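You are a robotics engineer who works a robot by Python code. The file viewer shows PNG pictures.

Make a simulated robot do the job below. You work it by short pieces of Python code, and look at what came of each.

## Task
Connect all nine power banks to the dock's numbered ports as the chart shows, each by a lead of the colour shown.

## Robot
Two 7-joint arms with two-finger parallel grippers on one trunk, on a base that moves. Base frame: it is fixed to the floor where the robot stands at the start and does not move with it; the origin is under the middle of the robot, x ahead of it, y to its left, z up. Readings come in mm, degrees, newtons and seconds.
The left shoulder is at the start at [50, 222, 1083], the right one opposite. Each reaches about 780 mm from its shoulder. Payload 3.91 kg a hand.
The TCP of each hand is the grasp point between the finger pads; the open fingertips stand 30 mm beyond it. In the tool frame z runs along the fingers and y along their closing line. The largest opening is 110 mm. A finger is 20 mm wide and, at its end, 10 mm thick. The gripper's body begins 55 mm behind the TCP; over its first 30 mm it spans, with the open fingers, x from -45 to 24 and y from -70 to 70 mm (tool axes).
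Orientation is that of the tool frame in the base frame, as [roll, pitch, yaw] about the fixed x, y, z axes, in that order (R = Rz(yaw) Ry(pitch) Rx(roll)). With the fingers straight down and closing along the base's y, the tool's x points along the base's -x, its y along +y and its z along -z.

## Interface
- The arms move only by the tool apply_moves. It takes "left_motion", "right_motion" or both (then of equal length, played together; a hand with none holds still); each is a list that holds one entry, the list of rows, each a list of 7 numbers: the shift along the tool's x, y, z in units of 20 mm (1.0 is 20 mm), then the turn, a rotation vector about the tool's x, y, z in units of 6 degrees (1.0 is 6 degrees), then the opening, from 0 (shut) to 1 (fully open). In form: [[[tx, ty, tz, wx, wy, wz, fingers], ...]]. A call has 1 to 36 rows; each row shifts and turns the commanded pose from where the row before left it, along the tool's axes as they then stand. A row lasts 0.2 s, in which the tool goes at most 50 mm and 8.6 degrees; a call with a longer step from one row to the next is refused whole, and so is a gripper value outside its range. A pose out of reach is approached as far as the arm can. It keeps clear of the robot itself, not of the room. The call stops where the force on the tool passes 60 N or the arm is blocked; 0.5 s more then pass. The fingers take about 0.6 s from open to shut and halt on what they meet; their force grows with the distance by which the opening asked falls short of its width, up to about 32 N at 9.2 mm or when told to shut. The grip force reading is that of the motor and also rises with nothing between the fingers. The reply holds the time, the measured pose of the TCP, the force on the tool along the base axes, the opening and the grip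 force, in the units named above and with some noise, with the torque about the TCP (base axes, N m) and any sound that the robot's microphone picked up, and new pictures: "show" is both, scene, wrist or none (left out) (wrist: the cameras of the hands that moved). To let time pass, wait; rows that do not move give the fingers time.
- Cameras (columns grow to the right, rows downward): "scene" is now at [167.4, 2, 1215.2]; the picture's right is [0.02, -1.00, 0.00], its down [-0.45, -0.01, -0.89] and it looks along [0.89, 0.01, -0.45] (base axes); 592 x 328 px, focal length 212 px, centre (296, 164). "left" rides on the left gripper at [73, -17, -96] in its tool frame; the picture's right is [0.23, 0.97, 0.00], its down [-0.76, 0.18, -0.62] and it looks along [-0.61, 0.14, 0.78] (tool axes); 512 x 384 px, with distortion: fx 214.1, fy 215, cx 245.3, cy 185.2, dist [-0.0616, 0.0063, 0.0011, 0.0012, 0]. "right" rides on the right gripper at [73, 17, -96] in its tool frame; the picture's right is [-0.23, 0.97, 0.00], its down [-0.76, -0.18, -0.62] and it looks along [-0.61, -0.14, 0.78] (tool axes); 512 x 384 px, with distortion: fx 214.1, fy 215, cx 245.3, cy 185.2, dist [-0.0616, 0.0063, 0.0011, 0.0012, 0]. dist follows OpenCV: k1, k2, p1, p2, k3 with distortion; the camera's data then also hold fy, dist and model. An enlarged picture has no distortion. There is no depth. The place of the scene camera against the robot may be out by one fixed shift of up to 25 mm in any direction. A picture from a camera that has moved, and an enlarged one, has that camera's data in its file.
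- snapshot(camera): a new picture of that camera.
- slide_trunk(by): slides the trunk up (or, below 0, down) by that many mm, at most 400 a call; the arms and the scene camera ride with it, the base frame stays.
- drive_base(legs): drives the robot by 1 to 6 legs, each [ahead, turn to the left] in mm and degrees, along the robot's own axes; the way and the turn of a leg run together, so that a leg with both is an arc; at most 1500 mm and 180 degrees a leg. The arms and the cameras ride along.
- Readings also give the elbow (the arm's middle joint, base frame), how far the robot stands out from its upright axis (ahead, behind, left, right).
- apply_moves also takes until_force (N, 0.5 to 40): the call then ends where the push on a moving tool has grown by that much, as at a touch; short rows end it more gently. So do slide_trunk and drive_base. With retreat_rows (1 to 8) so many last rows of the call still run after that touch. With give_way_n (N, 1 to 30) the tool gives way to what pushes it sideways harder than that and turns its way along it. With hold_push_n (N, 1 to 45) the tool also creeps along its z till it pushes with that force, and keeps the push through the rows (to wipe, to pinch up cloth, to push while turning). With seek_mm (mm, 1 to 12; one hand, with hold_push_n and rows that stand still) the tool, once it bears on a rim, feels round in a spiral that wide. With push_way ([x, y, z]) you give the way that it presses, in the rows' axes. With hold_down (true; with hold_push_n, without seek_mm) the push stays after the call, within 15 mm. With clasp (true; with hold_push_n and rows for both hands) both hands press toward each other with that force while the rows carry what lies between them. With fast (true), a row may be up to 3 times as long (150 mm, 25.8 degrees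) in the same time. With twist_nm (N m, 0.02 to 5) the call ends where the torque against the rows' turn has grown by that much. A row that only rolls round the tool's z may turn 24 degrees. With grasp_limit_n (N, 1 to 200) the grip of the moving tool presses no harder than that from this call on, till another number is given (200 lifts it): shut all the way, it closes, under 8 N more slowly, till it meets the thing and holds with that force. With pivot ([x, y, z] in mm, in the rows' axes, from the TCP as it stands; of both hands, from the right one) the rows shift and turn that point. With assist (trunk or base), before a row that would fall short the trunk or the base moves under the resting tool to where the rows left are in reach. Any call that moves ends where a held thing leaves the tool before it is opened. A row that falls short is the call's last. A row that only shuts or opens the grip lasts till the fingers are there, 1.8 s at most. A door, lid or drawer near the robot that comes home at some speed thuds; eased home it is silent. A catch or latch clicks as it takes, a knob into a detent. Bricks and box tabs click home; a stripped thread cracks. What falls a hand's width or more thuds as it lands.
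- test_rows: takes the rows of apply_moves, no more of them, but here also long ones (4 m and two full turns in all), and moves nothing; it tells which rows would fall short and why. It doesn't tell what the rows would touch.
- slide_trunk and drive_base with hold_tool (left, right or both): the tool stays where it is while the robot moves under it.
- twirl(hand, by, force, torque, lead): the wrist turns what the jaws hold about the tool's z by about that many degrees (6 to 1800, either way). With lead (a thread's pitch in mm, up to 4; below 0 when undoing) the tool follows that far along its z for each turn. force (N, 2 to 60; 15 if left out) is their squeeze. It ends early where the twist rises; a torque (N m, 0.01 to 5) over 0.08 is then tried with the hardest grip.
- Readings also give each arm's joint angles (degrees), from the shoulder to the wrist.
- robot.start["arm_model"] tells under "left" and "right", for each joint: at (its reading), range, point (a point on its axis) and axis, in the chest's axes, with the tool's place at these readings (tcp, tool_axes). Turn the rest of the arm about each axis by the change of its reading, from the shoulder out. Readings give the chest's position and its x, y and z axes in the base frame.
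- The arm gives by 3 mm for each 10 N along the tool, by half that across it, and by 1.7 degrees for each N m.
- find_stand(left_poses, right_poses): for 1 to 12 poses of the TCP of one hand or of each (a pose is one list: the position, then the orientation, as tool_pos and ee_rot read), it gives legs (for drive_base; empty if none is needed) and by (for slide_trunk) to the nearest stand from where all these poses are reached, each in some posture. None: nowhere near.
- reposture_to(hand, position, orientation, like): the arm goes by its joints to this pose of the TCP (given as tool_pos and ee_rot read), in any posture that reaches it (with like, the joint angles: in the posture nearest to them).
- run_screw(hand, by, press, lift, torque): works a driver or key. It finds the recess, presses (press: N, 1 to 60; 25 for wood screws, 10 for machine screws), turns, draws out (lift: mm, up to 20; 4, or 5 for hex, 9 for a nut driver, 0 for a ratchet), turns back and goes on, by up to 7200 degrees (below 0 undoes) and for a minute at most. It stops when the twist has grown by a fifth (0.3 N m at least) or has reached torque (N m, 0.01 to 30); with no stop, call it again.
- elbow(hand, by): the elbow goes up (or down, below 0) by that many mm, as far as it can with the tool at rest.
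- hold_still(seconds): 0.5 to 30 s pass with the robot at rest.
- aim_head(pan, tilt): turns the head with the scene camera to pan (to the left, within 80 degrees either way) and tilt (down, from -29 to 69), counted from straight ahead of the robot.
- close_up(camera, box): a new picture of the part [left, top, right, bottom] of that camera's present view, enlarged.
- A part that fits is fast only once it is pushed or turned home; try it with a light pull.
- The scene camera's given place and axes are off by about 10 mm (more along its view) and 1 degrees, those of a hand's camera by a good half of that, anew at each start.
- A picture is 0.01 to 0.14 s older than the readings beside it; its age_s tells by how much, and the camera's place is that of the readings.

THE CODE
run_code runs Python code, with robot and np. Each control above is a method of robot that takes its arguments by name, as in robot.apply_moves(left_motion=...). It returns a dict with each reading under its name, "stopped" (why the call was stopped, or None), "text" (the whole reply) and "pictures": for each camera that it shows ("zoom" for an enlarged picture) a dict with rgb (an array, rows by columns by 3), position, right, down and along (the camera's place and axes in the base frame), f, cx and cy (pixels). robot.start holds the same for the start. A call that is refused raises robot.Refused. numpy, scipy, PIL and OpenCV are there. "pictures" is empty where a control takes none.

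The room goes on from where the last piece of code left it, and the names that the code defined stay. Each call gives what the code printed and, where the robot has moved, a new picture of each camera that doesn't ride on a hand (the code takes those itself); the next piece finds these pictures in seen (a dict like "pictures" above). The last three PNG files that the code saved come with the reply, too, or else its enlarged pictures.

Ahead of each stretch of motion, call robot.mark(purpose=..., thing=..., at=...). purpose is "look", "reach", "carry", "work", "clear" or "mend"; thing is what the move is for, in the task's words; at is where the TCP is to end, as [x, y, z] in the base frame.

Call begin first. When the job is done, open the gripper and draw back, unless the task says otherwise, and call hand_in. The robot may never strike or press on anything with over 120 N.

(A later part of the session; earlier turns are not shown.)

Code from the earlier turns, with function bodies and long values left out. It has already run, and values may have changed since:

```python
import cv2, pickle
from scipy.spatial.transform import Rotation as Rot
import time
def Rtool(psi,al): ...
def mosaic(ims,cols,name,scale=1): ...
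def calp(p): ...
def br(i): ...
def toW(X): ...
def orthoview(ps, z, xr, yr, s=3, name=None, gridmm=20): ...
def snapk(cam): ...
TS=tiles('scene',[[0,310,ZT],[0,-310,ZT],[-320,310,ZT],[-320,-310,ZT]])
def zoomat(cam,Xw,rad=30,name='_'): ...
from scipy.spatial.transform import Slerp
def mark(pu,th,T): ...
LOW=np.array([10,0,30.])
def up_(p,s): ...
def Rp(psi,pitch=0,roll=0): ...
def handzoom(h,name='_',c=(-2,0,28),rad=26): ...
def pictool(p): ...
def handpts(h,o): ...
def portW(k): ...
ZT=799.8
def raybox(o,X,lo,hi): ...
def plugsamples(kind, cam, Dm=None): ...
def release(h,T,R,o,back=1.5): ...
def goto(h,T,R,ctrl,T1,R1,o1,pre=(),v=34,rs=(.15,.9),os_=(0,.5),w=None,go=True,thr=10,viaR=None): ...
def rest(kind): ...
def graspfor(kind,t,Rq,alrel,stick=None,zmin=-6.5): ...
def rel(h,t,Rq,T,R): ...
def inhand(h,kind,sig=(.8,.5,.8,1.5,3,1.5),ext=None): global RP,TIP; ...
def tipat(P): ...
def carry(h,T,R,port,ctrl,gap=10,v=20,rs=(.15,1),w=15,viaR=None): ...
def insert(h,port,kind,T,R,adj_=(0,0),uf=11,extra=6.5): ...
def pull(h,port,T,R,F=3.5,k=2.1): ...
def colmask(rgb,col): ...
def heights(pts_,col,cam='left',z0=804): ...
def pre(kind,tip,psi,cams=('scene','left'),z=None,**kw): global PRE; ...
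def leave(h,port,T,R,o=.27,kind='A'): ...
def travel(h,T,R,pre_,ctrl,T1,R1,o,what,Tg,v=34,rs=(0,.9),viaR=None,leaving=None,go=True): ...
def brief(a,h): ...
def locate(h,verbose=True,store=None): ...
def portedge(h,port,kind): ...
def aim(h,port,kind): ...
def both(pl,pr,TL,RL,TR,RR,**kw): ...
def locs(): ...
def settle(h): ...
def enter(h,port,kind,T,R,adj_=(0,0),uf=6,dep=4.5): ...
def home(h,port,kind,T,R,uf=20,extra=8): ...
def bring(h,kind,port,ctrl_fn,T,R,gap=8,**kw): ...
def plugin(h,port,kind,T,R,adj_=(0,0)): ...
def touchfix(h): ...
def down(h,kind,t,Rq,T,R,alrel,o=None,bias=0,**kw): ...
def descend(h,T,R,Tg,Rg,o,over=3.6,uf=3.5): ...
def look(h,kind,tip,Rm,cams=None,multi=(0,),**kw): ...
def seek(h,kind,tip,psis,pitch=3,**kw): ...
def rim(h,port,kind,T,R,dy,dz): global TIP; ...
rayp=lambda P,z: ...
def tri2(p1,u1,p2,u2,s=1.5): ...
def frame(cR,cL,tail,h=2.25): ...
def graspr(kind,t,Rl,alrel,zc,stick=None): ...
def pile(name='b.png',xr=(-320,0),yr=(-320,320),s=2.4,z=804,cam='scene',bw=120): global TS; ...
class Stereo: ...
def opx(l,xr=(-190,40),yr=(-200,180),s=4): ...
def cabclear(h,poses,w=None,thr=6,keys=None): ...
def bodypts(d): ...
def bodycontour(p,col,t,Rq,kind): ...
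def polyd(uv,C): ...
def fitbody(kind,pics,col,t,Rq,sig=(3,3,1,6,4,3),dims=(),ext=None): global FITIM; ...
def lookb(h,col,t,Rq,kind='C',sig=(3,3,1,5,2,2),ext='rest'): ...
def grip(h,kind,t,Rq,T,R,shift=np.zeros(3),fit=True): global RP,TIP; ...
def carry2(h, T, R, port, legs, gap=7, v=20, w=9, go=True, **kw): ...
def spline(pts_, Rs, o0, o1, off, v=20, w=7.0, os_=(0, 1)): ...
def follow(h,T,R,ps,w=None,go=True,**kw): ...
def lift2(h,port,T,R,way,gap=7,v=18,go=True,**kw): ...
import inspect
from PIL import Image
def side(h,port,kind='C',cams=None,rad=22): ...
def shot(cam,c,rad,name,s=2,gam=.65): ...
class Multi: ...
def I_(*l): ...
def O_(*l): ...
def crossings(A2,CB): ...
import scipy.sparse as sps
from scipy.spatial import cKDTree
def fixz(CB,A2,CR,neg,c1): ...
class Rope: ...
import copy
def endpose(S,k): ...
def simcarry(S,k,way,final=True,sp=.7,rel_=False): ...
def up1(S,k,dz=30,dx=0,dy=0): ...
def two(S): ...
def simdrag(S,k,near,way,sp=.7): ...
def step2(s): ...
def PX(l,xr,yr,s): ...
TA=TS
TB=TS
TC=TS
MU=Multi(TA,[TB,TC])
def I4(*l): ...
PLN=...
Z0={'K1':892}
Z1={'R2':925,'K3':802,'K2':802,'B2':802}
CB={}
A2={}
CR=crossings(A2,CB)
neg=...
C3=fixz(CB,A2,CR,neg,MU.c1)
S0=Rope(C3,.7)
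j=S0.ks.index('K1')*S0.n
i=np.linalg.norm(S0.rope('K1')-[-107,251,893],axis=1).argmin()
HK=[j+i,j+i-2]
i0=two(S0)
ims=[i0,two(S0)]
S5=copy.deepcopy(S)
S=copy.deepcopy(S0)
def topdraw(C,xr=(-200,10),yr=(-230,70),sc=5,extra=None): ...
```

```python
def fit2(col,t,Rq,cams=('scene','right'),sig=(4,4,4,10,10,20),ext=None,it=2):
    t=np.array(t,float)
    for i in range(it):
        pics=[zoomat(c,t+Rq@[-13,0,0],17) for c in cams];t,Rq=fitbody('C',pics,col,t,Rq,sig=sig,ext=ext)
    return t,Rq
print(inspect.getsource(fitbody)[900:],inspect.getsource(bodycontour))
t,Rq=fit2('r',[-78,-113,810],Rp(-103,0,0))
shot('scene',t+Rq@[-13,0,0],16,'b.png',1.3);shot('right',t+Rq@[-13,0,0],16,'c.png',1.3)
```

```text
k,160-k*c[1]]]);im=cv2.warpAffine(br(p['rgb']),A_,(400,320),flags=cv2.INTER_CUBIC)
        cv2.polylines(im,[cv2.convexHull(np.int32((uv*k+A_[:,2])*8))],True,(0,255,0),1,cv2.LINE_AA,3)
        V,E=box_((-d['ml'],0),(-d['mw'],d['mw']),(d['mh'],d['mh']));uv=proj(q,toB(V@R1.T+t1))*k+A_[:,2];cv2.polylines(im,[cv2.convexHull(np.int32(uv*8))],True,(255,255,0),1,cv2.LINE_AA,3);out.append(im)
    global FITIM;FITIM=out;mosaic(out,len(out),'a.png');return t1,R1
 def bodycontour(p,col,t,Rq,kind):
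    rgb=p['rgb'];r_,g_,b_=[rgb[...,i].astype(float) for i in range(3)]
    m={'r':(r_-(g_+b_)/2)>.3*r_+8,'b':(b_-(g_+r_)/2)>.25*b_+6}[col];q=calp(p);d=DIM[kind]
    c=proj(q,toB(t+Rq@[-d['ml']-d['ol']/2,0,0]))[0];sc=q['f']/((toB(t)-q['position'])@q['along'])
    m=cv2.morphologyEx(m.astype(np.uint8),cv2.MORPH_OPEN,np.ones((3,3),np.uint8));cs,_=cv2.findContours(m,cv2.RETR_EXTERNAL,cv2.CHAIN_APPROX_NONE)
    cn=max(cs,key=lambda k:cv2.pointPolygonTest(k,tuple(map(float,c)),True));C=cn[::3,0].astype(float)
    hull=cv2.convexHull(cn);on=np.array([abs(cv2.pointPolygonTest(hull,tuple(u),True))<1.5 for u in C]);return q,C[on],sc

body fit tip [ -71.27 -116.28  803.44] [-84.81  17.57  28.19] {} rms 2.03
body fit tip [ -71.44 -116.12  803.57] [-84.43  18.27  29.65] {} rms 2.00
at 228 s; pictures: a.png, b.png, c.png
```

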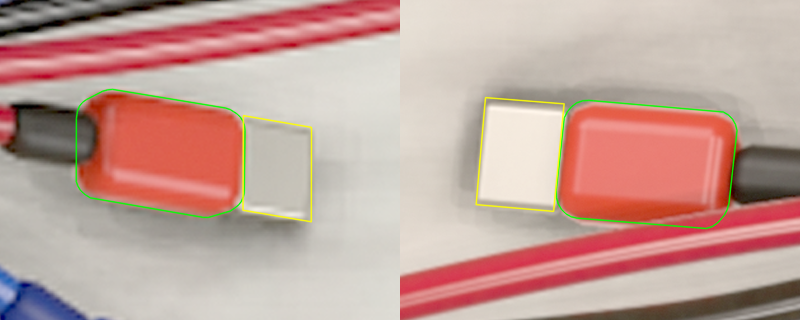

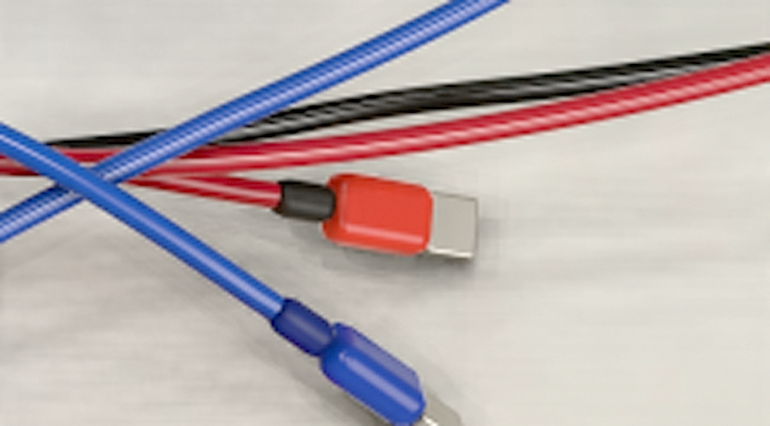

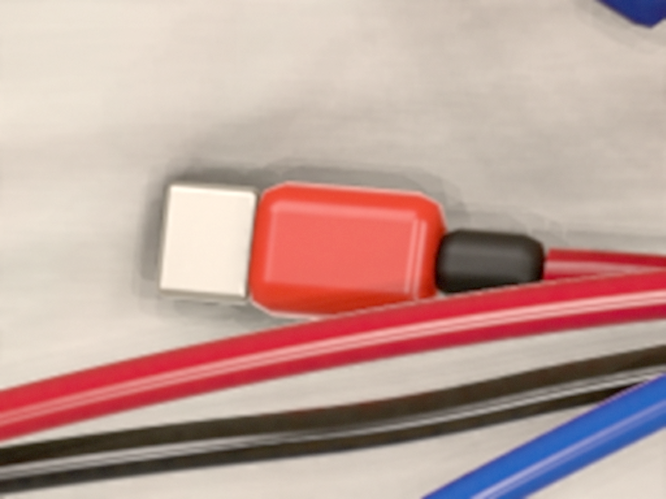

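```python
tR3,RqR3=t,Rq;e=Rot.from_matrix(Rq).as_euler('ZYX',degrees=True);Rl=Rp(e[0],e[1],22)
Tg,Rg=graspr('C',t,Rl,18,-5.4);Lg=Tg+Rg@LOW;print(Lg)
T,R=locate('right',False);L0=T+R@LOW;print(L0)
Rm_=Slerp([0,1],Rot.from_matrix([R,Rg]))([.45,.9]).as_matrix()
pts=[L0,[-140,-142,905],[-122,-124,848],[-104,-116,816]]
ps=spline(pts,[R,Rm_[0],Rm_[1],Rg],.14,.15,LOW,v=24)
def cabdist(h,ps,C,skip=()):
    out={}
    for i,(T_,R_,o) in enumerate(ps):
        for pn,H in handpts(h,o).items():
            tr=cKDTree(H@R_.T+T_)
            for k_,Y in C.items():
                d=tr.query(Y)[0].min()
                if d<9 and k_ not in skip and d<out.get((pn,k_),(99,))[0]: out[(pn,k_)]=(round(float(d),1),i)
    print('cables',out)
cabdist('right',ps,C3)
THING='red lead of port 8, small plug';mark('reach',THING,Tg)
a=follow('right',T,R,ps)
if a:
    T,R=locate('right');print(T+R@LOW);locs()
    t,Rq=fit2('r',tR3,RqR3,cams=('right',),sig=(1,1,1,3,3,3),it=1)
    Image.fromarray(up_(snapk('right'),2)).save('b.png');shot('scene',[-90,-100,825],50,'c.png',1.7)
```

```text
[-72.12 -88.26 807.47]
[-134.78 -150.42  956.18]
cables {}
clearance {('fing', 'table'): (10.0, 15)} of 16
right t=231.5 TCP [-113.6 -126.9  844. ] psi -91.6 al -1.8 roll 20.8 F [-0.8 -0.6  0.5] grip 15.9 0.0 q [88, 36, -113, 101, -119, 59, -12] | 
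locate right [] corr [0. 0. 0. 0. 0. 0.] res 0.0 TCP [-113.85 -126.89  843.47]
[-103.05 -116.24  815.72]
scene corr [-0.06  0.09 -0.   -0.   -0.    0.  ] 6
body fit tip [ -72.4  -115.6   804.12] [-84.92  17.76  29.18] {} rms 2.50
at 232 s; pictures: scene, a.png, b.png, c.png
```

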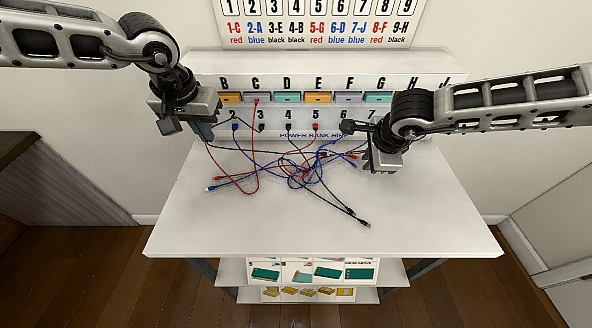

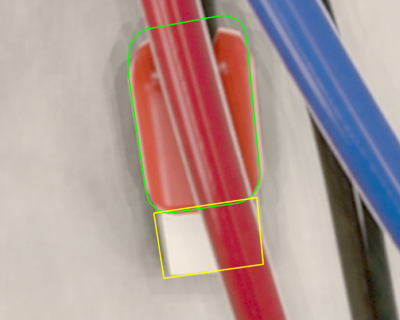

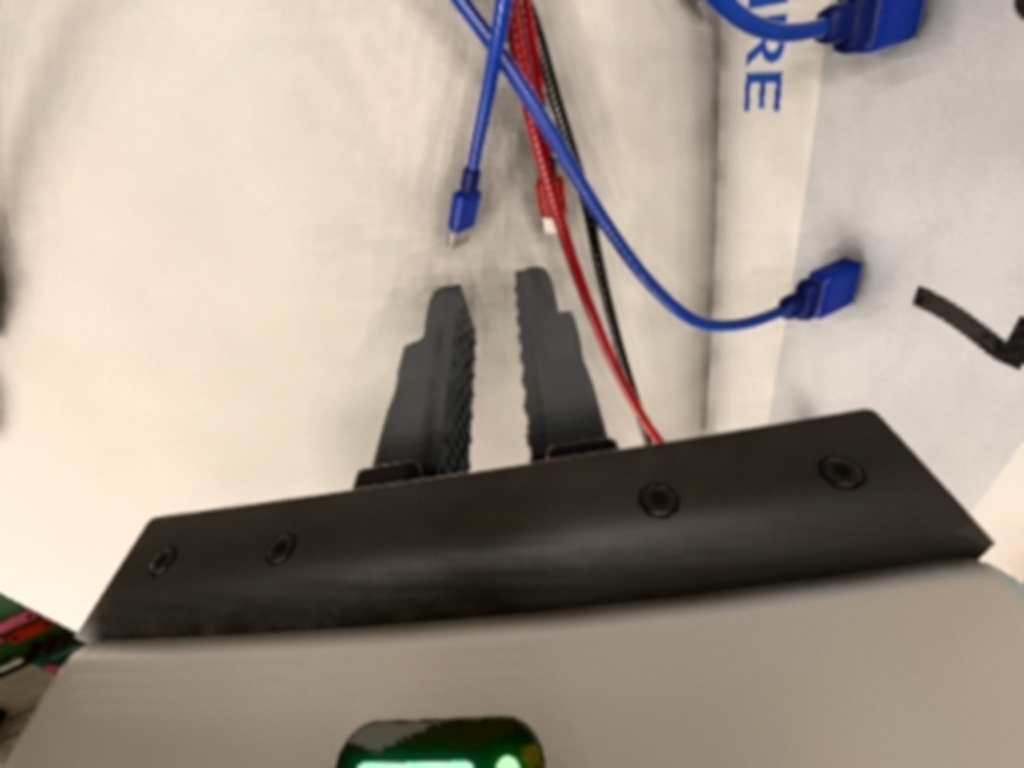

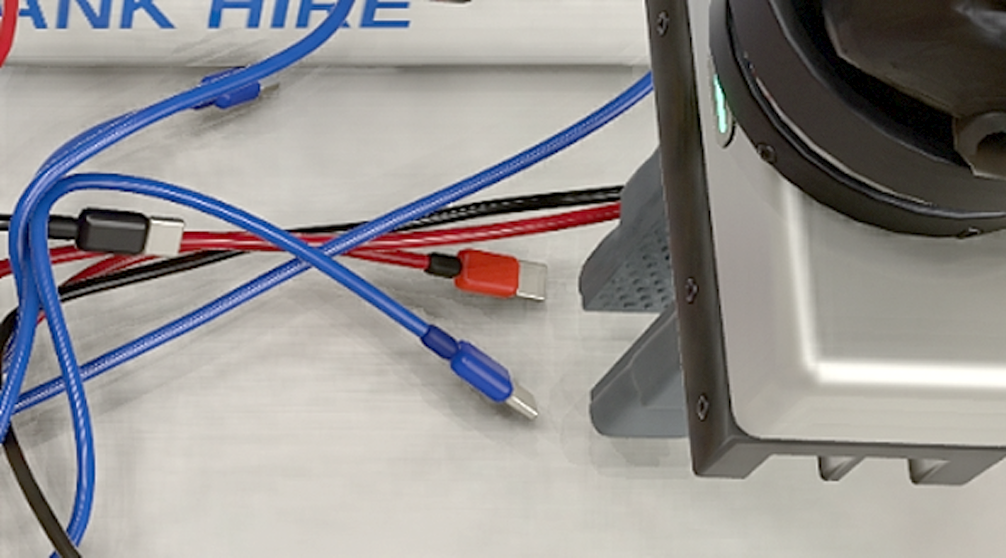

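```python
L0=T+R@LOW
ps=spline([L0,[-84,-117,814.5],[-71.5,-112,812]],[R,Rg,Rg],.15,.16,LOW,v=9)
a=follow('right',T,R,ps)
T,R=locate('right');print(T+R@LOW)
t,Rq=fit2('r',t,Rq,cams=('right',),sig=(3,3,1,5,5,5),it=2);rel('right',t,Rq,T,R)
p=handzoom('right',c=(10,0,28),rad=45);Image.fromarray(br(up_(p,1.7))).save('b.png');shot('scene',[-85,-80,825],50,'c.png',1.7)
```

```text
clearance {('fing', 'table'): (5.8, 3)} of 4
right t=232.9 TCP [ -83.8 -120.8  841.2] psi -91.7 al -1.5 roll 21.1 F [-1.  0.  0.] grip 16.9 0.1 q [88, 32, -114, 93, -115, 56, -16] | 
locate right [] corr [0. 0. 0. 0. 0. 0.] res 0.0 TCP [ -83.25 -121.07  840.18]
[ -72.13 -110.62  812.48]
body fit tip [ -57.99 -110.61  808.55] [-76.67  26.68  28.78] {} rms 1.04
body fit tip [ -56.73 -112.18  805.62] [-76.05  24.19  30.38] {} rms 0.73
low corner in plug frame [ -7.58 -10.48  10.92] front corner [ 10.23 -11.19  20.  ] low z 812.5 rel [ -2.28 -27.01  -5.09]
at 233 s; pictures: scene, a.png, b.png, c.png
```

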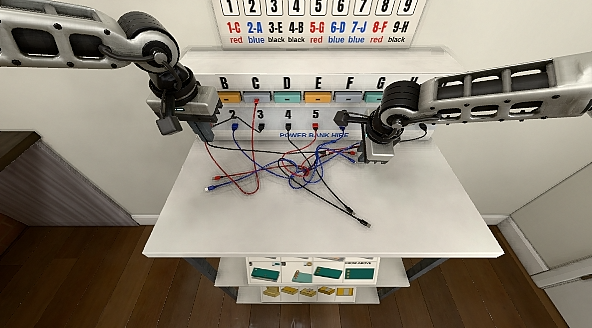

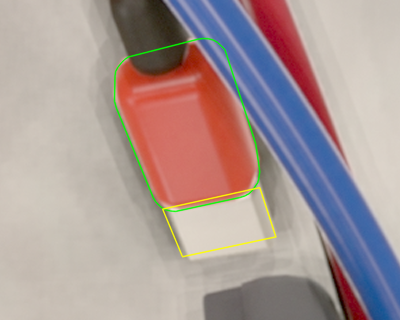

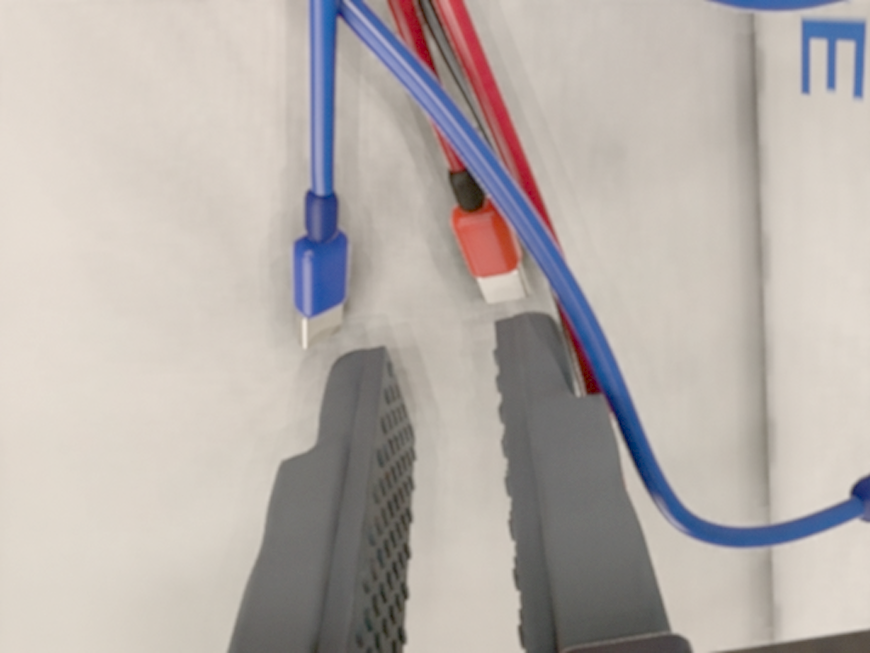

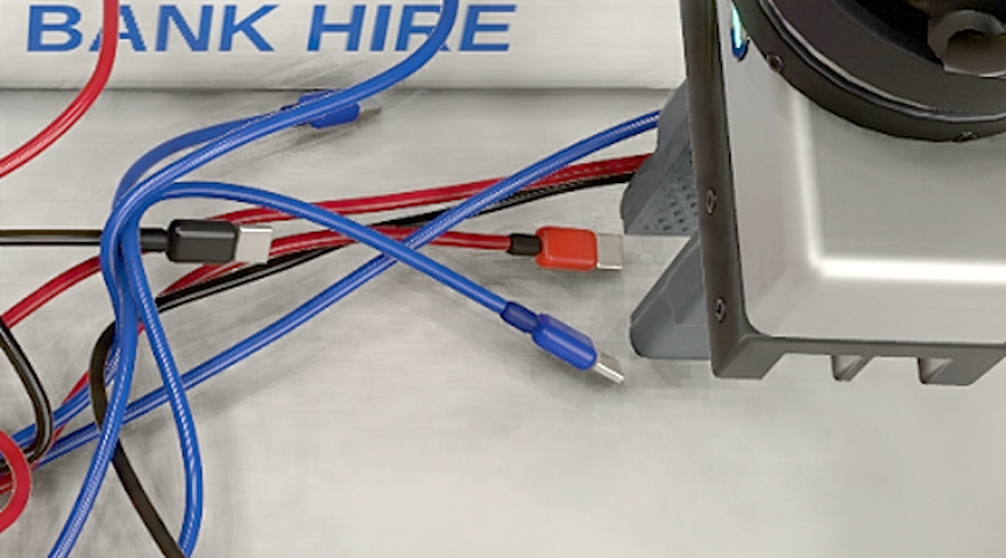

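```python
locs();xr=(-140,0);yr=(-130,60)
i0=orthoview(TA,804,xr,yr,5,None);TA0=TA
i1=pile(None,xr,yr,5,804,'scene',70);TA=TS
mosaic([i0,i1],2,'a.png')
t,Rq=fit2('r',t,Rq,cams=('scene','right'),sig=(4,4,4,8,8,8),it=2);Image.open('a.png').save('b.png');mosaic([i0,i1],2,'a.png')
Image.fromarray(up_(snapk('right'),2)).save('c.png')
```

```text
scene corr [ 0.01  0.19 -0.14 -0.   -0.    0.  ] 6
body fit tip [ -55.67 -113.82  803.43] [-76.29  19.86  35.36] {} rms 0.60
body fit tip [ -55.56 -113.8   803.32] [-75.93  20.2   34.99] {} rms 0.58
at 233 s; pictures: b.png, a.png, c.png
```

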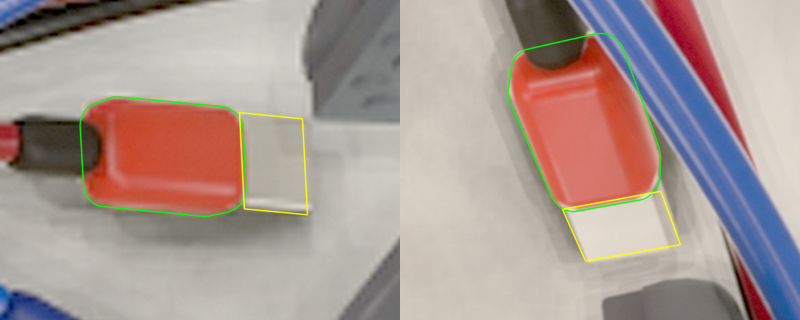

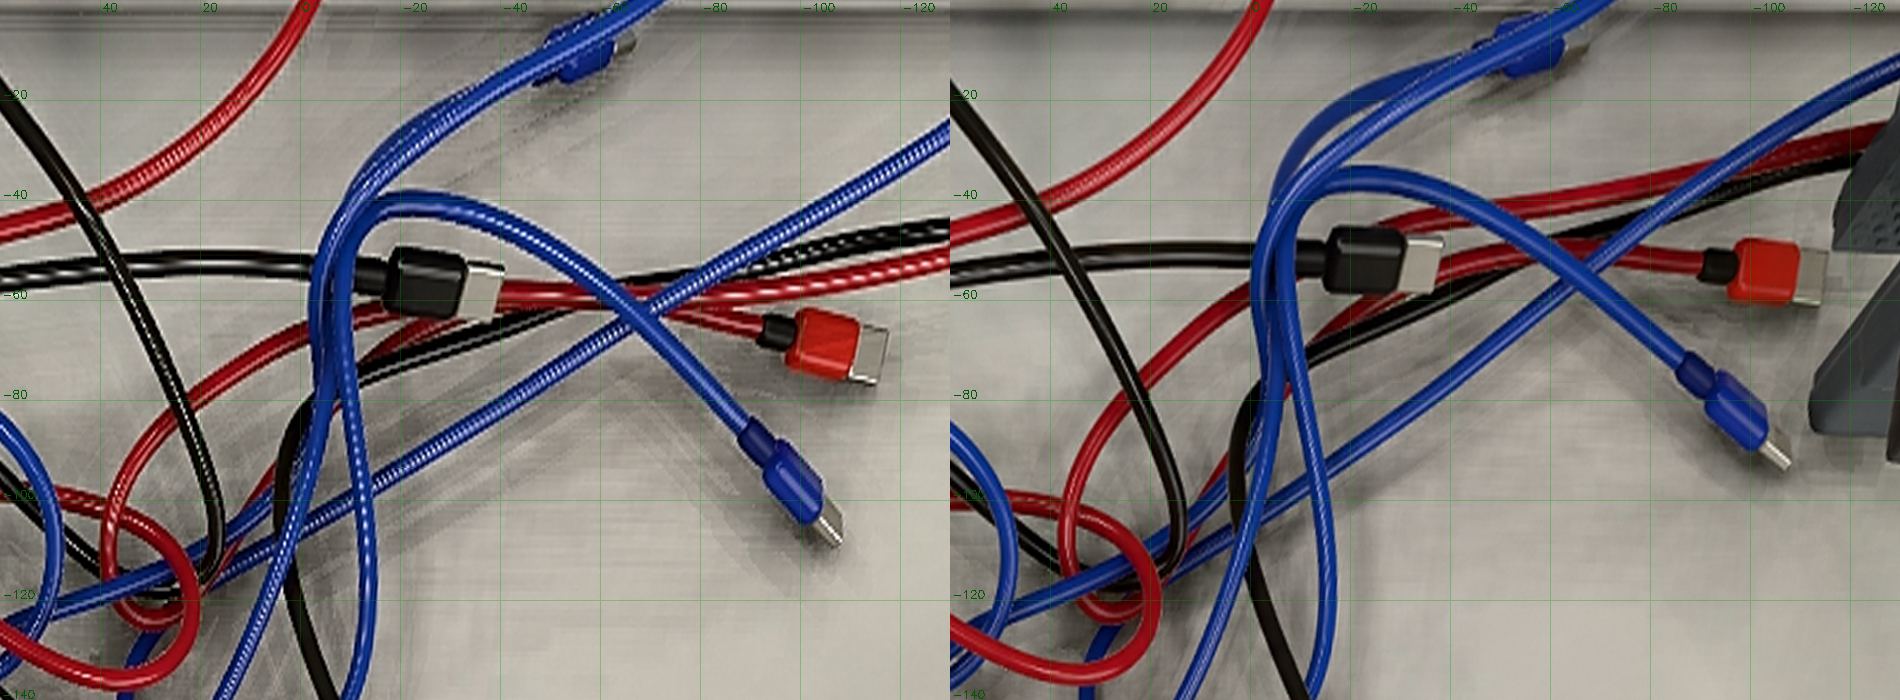

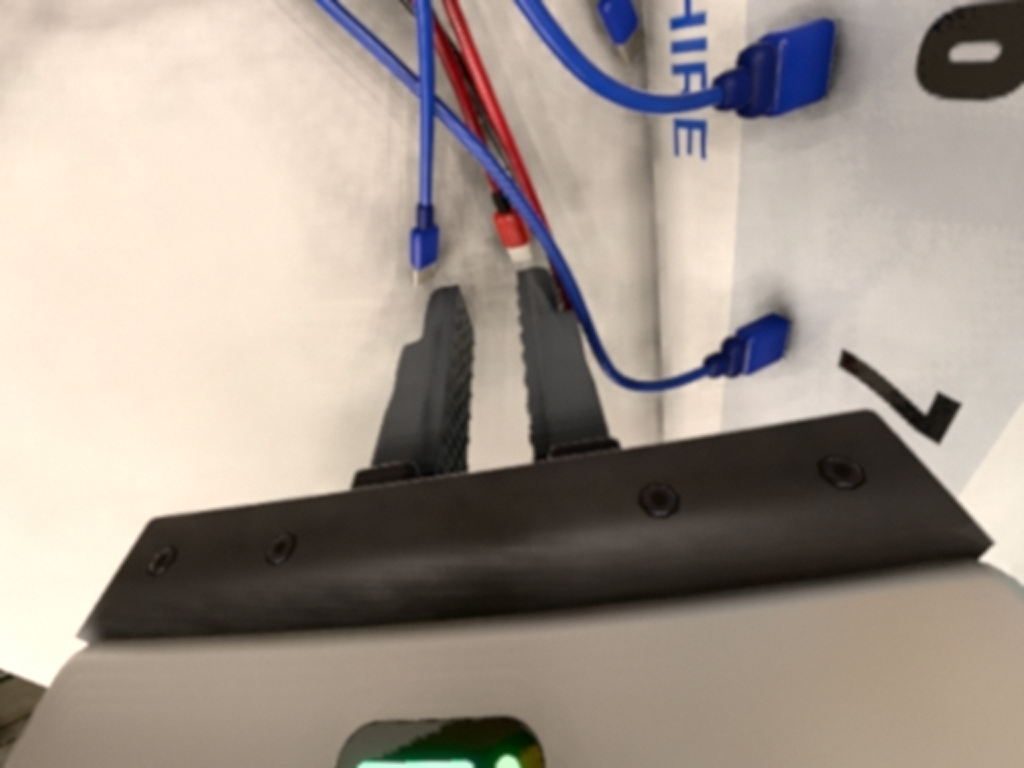

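```python
def mkplastic(S,EI1=16,EI2=160,My=.3):
    n=S.n;D=sps.block_diag([sps.diags([1,-2,1],[0,1,2],shape=(n-2,n))]*len(S.ks)).tocsr();w=np.ones(n-2)*EI1/8**3;w[-3:]*=200;w=np.tile(w,len(S.ks))
    S.D=D;S.k2=EI2/8**3;S.by=My/EI2*64;S.b0=D@S.x;S.KB=sps.kron(D.T@sps.diags(w+S.k2)@D,sps.eye(3)).tocsr();return S
sr=inspect.getsource(step2).replace('def step2','def step3').replace("f[:,2]-=s.w;","f[:,2]-=s.w;b_=s.D@x;db=b_-s.b0;m_=np.linalg.norm(db,axis=1);s.b0=b_-db*np.minimum(1,s.by/(m_+1e-12))[:,None];f+=s.k2*(s.D.T@s.b0);")
exec(sr);Rope.step=step3
S0=mkplastic(Rope(C3,.7));S0.hold('R2',portW('C')+[6.5,0,0],[1,0,0])
for q in HK: S0.fix[q]=S0.x[q].copy()
for q in range(150): S0.step()
def td(S): return topdraw({k:S.rope(k) for k in S.ks},(-250,10),(-300,110),2.1)
ims=[td(S0)];t0=time.time()
S=copy.deepcopy(S0);simcarry(S,'K2',[up1(S,'K2',40,0,-20),[-150,-220,900,-90],[-40,-220,942,0]]);ims.append(td(S));S7=S
S=copy.deepcopy(S0);simcarry(S,'B3',[up1(S,'B3',30),[-95,-200,890,-90],[-40,-280,942,0]]);ims.append(td(S));S5=copy.deepcopy(S)
simcarry(S,'K2',[up1(S,'K2',40,0,-20),[-150,-220,900,-90],[-40,-220,942,0]]);ims.append(td(S));S8=S
mosaic(ims,2,'a.png');print(time.time()-t0)
```

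```text
K2 max 0.32 {'B1': 0.07, 'K2': 0.11, 'B2': 0.06} dmin 3.5 {'R1': [-142, 244, 803, 101], 'K3': [-264, -104, 803, -124], 'B1': [-176, 256, 804, 115], 'K1': [-74, -14, 809, -85], 'R3': [-79, -121, 803, -94], 'B2': [-1, -70, 802, 15], 'B3': [-127, -160, 804, -123]}
B3 max 0.28 {'B1': 0.06, 'B2': 0.07, 'B3': 0.14} dmin 3.5 {'R1': [-143, 251, 803, 101], 'K3': [-263, -103, 803, -124], 'B1': [-177, 259, 804, 116], 'K1': [-72, -12, 804, -81], 'R3': [-77, -117, 804, -96], 'K2': [-203, -114, 802, -174], 'B2': [-1, -72, 803, -55]}
K2 max 0.3 {'B1': 0.1, 'K2': 0.14, 'B2': 0.08} dmin 3.4 {'R1': [-143, 246, 803, 102], 'K3': [-262, -104, 803, -122], 'B1': [-170, 245, 804, 115], 'K1': [-73, -14, 803, -84], 'R3': [-78, -120, 803, -93], 'B2': [-1, -73, 802, -23]}
14.649587154388428
at 233 s; pictures: a.png
```

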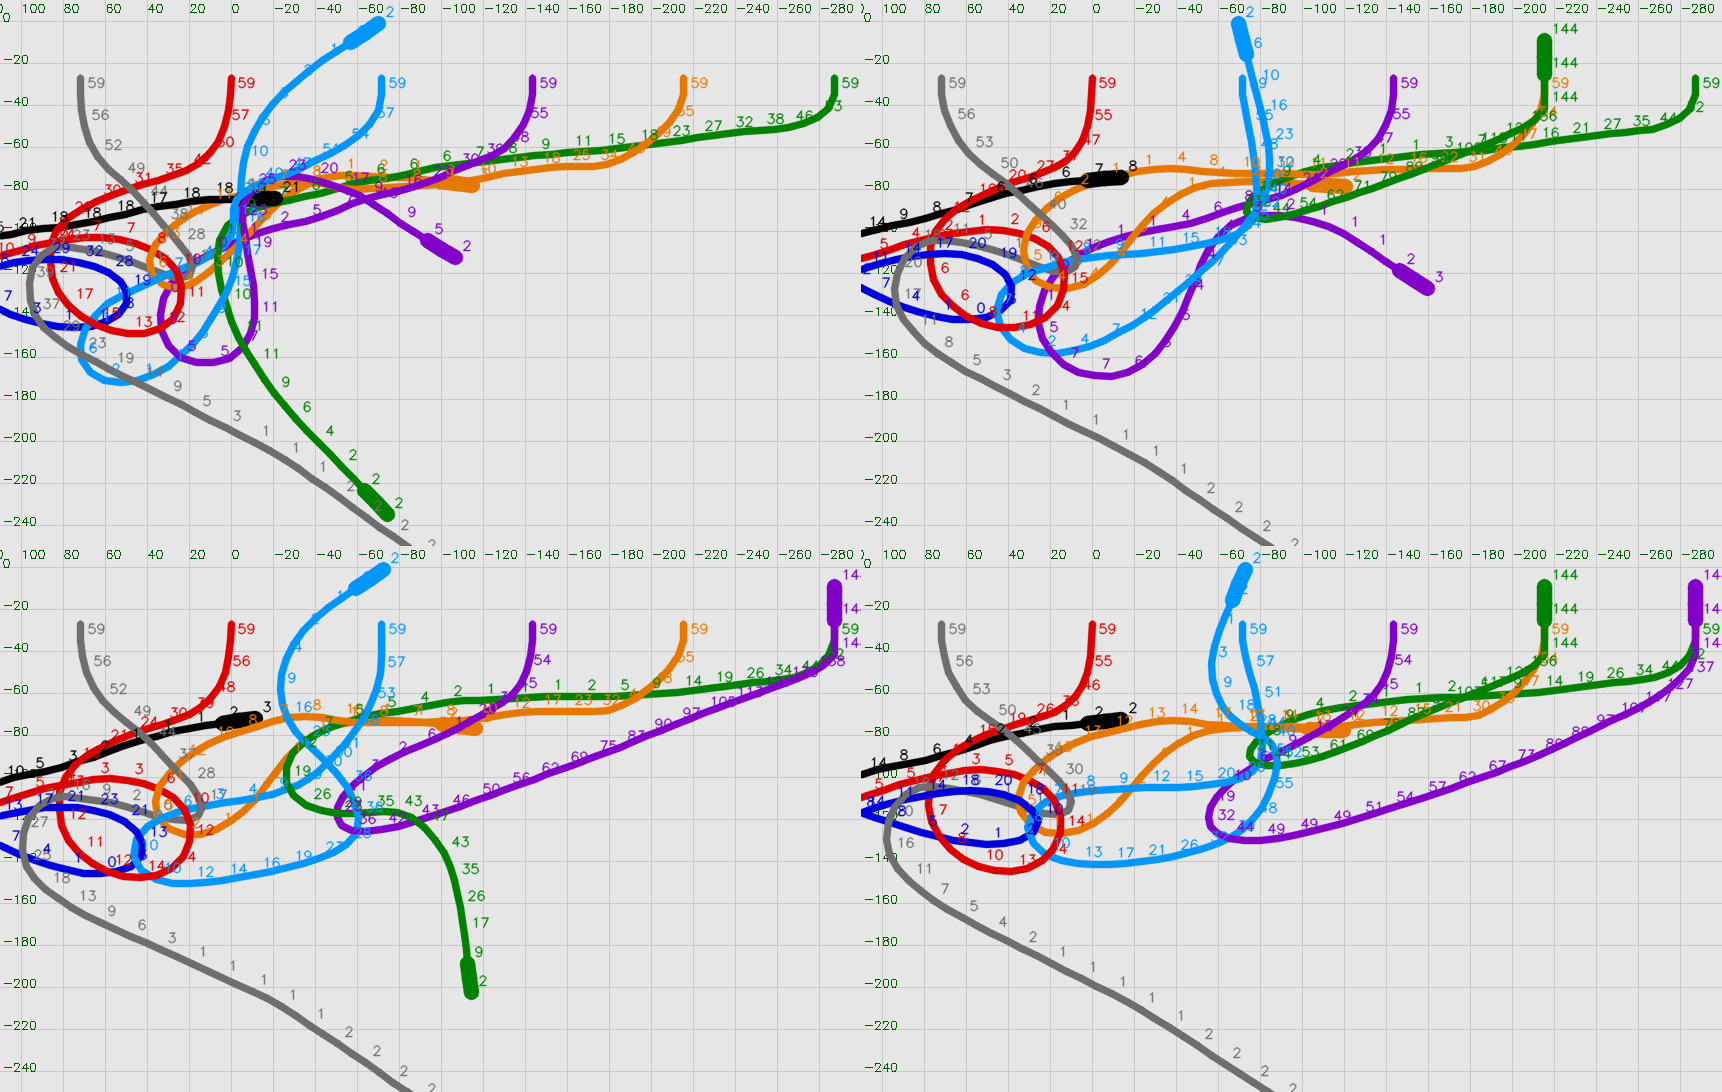

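```python
def lowest(T,R,w):
    c=np.array([[sx*7,sy*(w/2+6),26] for sx in(1,-1) for sy in(1,-1)]+[[sx*10,sy*w/2,26] for sx in(1,-1) for sy in(1,-1)]);z=(c@R.T+T)[:,2]-4
    e=np.array([[sx*9,sy*w/2,30] for sx in(1,-1) for sy in(1,-1)]);return min(z[:4].min(),(e@R.T+T)[:,2].min())-ZT
T,R=pictool(snapk('right'));L0=T+R@LOW
R1=Rp(-70,20,42)@Rtool(0,20);print(R1[:,0],R1[:,1],R1[:,2])
Rh=Slerp([0,1],Rot.from_matrix([R,R1]))(.6).as_matrix()
pts=[L0,[-83,-113,811.5],[-78,-112,810],[-52,-109,809.8]]
ps=spline(pts,[R,Rh,R1,R1],.16,[.16,.12,.105,.105],LOW,v=8,w=6)
print([round(lowest(a,b,o*110),1) for a,b,o in ps]);follow('right',T,R,ps,go=False)
```

```text
[-0.12  0.99  0.08] [0.78 0.04 0.63] [ 0.62  0.14 -0.77]
[np.float64(5.3), np.float64(3.3), np.float64(0.5), np.float64(0.4), np.float64(0.3), np.float64(0.3)]
clearance {('fing', 'table'): (-0.8, 4)} of 6
at 233 s; pictures: scene
```

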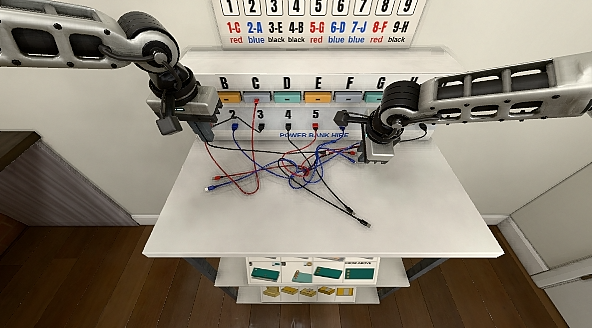

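```python
pts=[L0,[-83,-113,812],[-78,-112,810.7],[-52,-109,810.5]]
ps=spline(pts,[R,Rh,R1,R1],.16,[.16,.12,.105,.105],LOW,v=8,w=6)
a=follow('right',T,R,ps,until_force=4)
T,R=locate('right');print(T+R@LOW,lowest(T,R,11.5));locs()
p=handzoom('right',c=(8,0,28),rad=32);Image.fromarray(br(up_(p,1.7))).save('b.png');shot('scene',[-70,-90,825],45,'c.png',1.7)
t,Rq=fit2('r',t+[6,1,0],Rq,cams=('right',),sig=(6,3,.7,6,4,6),it=2);rel('right',t,Rq,T,R)
```

```text
clearance {('fing', 'table'): (-0.1, 4)} of 6
right t=234.6 TCP [ -95.8 -126.7  834.6] psi -87.0 al -6.1 roll 38.0 F [0.6 0.6 0. ] grip 11.2 0.1 q [82, 41, -114, 105, -148, 49, -1] | stopped in row 4 (right hand): the force on the tool changed by as muc
locate right [] corr [0. 0. 0. 0. 0. 0.] res 0.0 TCP [ -96.46 -125.73  834.42]
[ -79.42 -111.7   811.78] 2.436138107348711
scene corr [ 0.04  0.16  0.03 -0.   -0.01 -0.  ] 8
body fit tip [ -43.7  -121.91  802.9 ] [-73.38  11.45  35.37] {} rms 1.73
body fit tip [ -46.16 -127.48  799.98] [-77.43   5.02  41.16] {} rms 1.77
low corner in plug frame [-23.58 -15.42  26.45] front corner [ -3.69 -16.92  27.85] low z 811.8 rel [-4.32 -3.99 -2.29]
at 235 s; pictures: scene, b.png, c.png, a.png
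```

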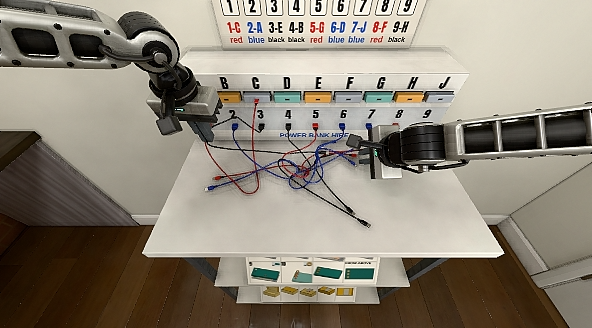

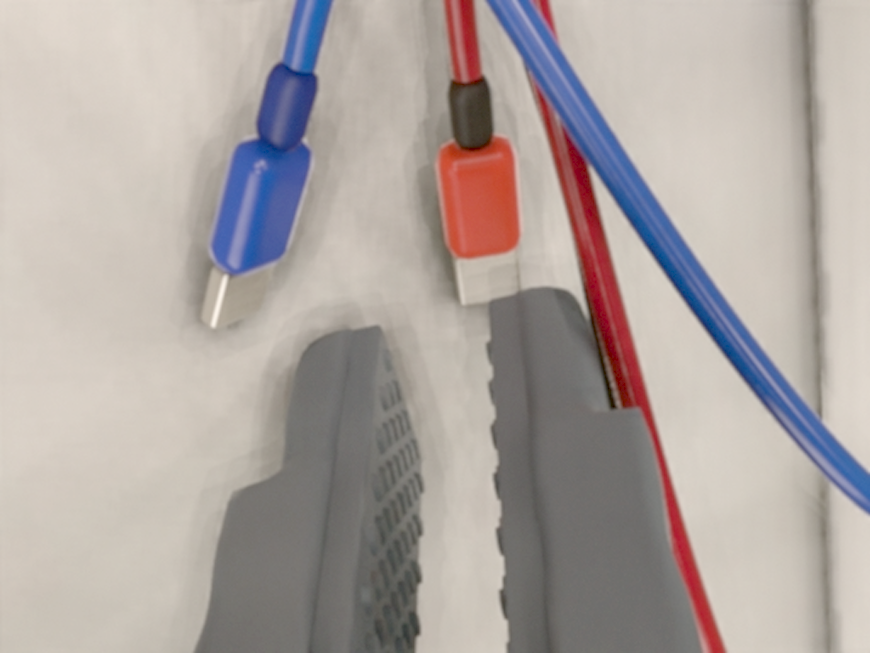

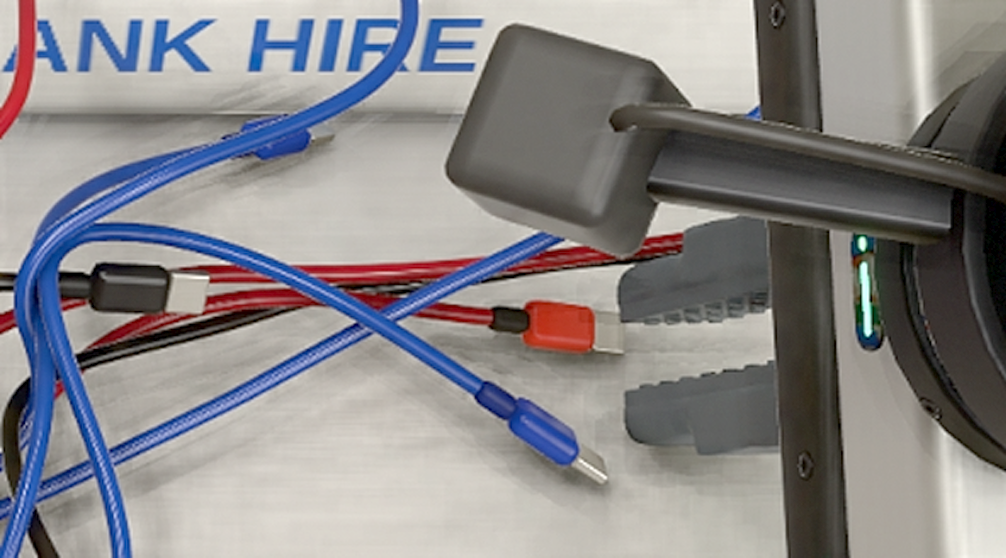

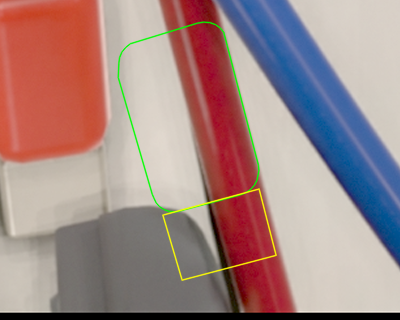

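```python
t,Rq=fit2('r',[-66,-115,803.5],Rp(-83,19,32),cams=('scene','right'),sig=(4,4,4,8,8,8),it=2);rel('right',t,Rq,T,R)
print(R.T@(t-T),R.T@(t+Rq@[-14,0,0]-T),R.T@(t+Rq@[-21,0,0]-T))
pile(None,(-140,0),(-130,60),5,804,'scene',70);TA=TS
i1=orthoview(TA,804,(-110,0),(-140,-10),6,None)
pile(None,(-110,0),(-180,-30),5,804,'right',130);TB=TS
i2=orthoview(TB,804,(-110,0),(-170,-40),6,None);mosaic([i1,i2],2,'b.png');print(toW(calp(TB[0])['position']),toW(calp(TA[0])['position']))
```

```text
body fit tip [ -66.64 -115.57  804.7 ] [-80.51  20.17  32.68] {} rms 0.40
body fit tip [ -66.6  -115.63  804.73] [-80.63  19.84  32.4 ] {} rms 0.39
low corner in plug frame [-8.   -7.67 10.32] front corner [11.3  -5.69 15.19] low z 811.8 rel [  5.86 -14.09   5.67]
[ 4.04  5.58 42.75] [17.54  7.34 39.51] [24.3   8.22 37.9 ]
[-148.37  -68.46  923.21] [-459.97   49.62 1218.74]
at 235 s; pictures: a.png, b.png
```

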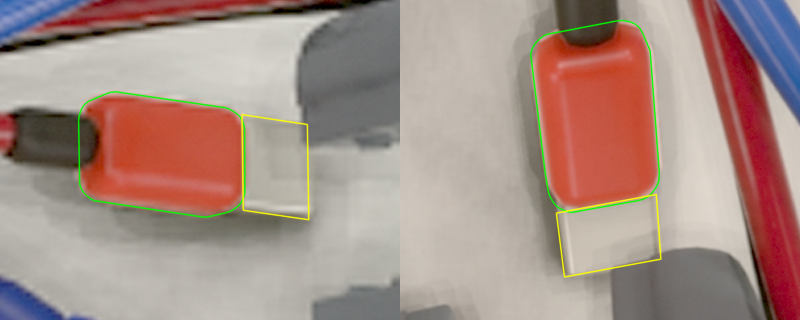

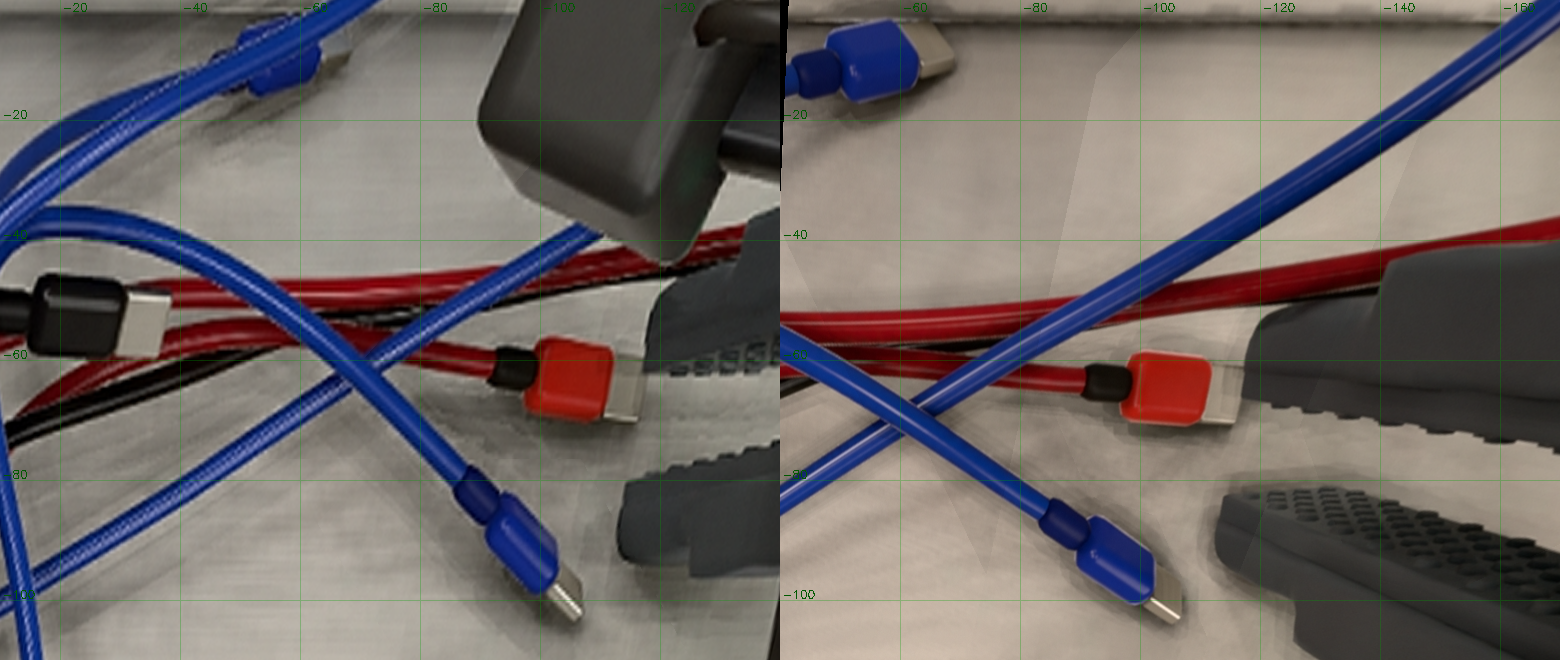

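```python
def lowest(T,R,w): return (np.array([[sx*10,sy*(w/2+10),30] for sx in(1,-1) for sy in(1,-1)])@R.T+T)[:,2].min()-ZT
print(lowest(T,R,11.3));L0=T+R@LOW
R1=Rp(-72,20,41)@Rtool(0,25);print(R1.T)
ps=spline([L0,[-62,-110,811.2],[-45,-108,811.2]],[R,R1,R1],.105,.105,LOW,v=8,w=5)
print([round(lowest(a,b,o*110),1) for a,b,o in ps]);a=follow('right',T,R,ps)
T,R=locate('right');print(T+R@LOW,lowest(T,R,11.5));locs()
p=handzoom('right',c=(8,0,28),rad=32);Image.fromarray(br(up_(p,1.7))).save('b.png');shot('scene',[-60,-90,825],45,'c.png',1.7)
```

```text
0.6482345261292721
[[-0.03  1.    0.01]
 [ 0.79  0.02  0.62]
 [ 0.62  0.03 -0.79]]
[np.float64(0.8), np.float64(1.5), np.float64(1.5), np.float64(1.5)]
clearance {('fing', 'table'): (1.6, 0)} of 4
right t=235.7 TCP [ -62.6 -120.2  835.1] psi -88.5 al -1.0 roll 38.4 F [-1.7 -0.7 -0.4] grip 10.9 0.1 q [82, 35, -113, 97, -144, 54, -2] | 
locate right [] corr [0. 0. 0. 0. 0. 0.] res 0.0 TCP [ -62.21 -122.11  834.84]
[ -43.87 -111.12  811.54] 1.6301626882060418
scene corr [-0.01  0.18  0.03 -0.   -0.   -0.02] 8
at 237 s; pictures: scene, b.png, c.png
```

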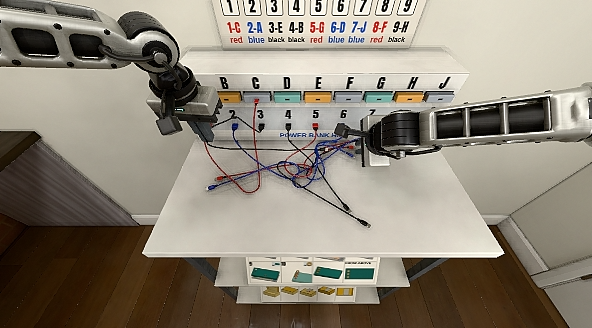

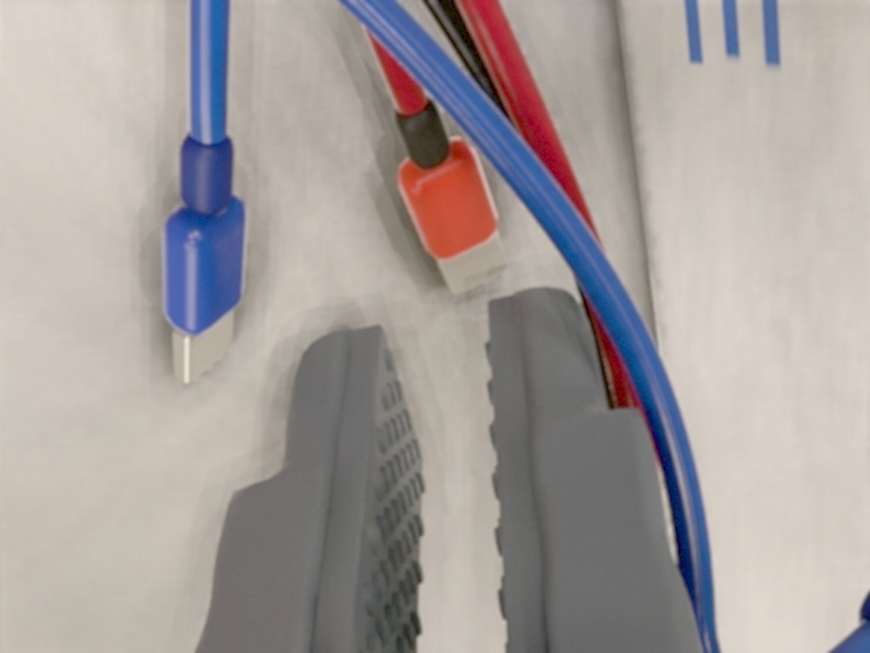

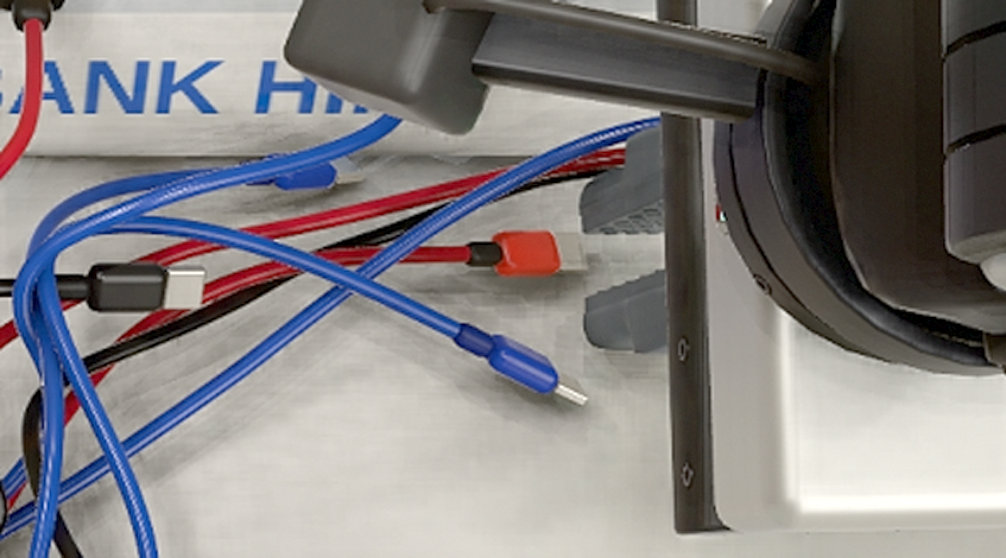

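```python
t,Rq=fit2('r',[-36,-111,803.5],Rp(-68,20,40),cams=('scene','right'),sig=(5,5,4,8,8,8),it=3);rel('right',t,Rq,T,R)
print(R.T@(t-T),R.T@(t+Rq@[-14,0,0]-T),R.T@(t+Rq@[-21,0,0]-T),R.T@(t+Rq@[-28,0,0]-T));Image.open('a.png').save('b.png')
tb,Rb_=fit2('b',[-74,-110,805],Rp(-100,25,70),cams=('scene','right'),sig=(8,8,6,15,15,25),it=3)
```

```text
body fit tip [ -32.22 -113.16  804.45] [-68.48  19.75  40.1 ] {} rms 0.75
body fit tip [ -32.33 -113.11  804.56] [-68.43  19.76  40.1 ] {} rms 0.73
body fit tip [ -32.36 -113.09  804.57] [-68.45  19.87  39.59] {} rms 0.73
low corner in plug frame [-8.07 -4.83  9.82] front corner [ 9.75 -6.07 18.81] low z 811.5 rel [ -3.97 -26.71   3.54]
[ 7.52  4.61 42.55] [20.    4.03 36.23] [26.24  3.74 33.06] [32.47  3.45 29.9 ]
body fit tip [ -73.85 -105.17  812.64] [-125.39  -21.77   94.2 ] {} rms 2.61
body fit tip [ -74.17 -104.56  813.53] [-128.48  -26.13   94.78] {} rms 2.69
body fit tip [ -74.18 -104.59  813.54] [-128.38  -26.01   94.85] {} rms 2.72
at 237 s; pictures: b.png, a.png
```

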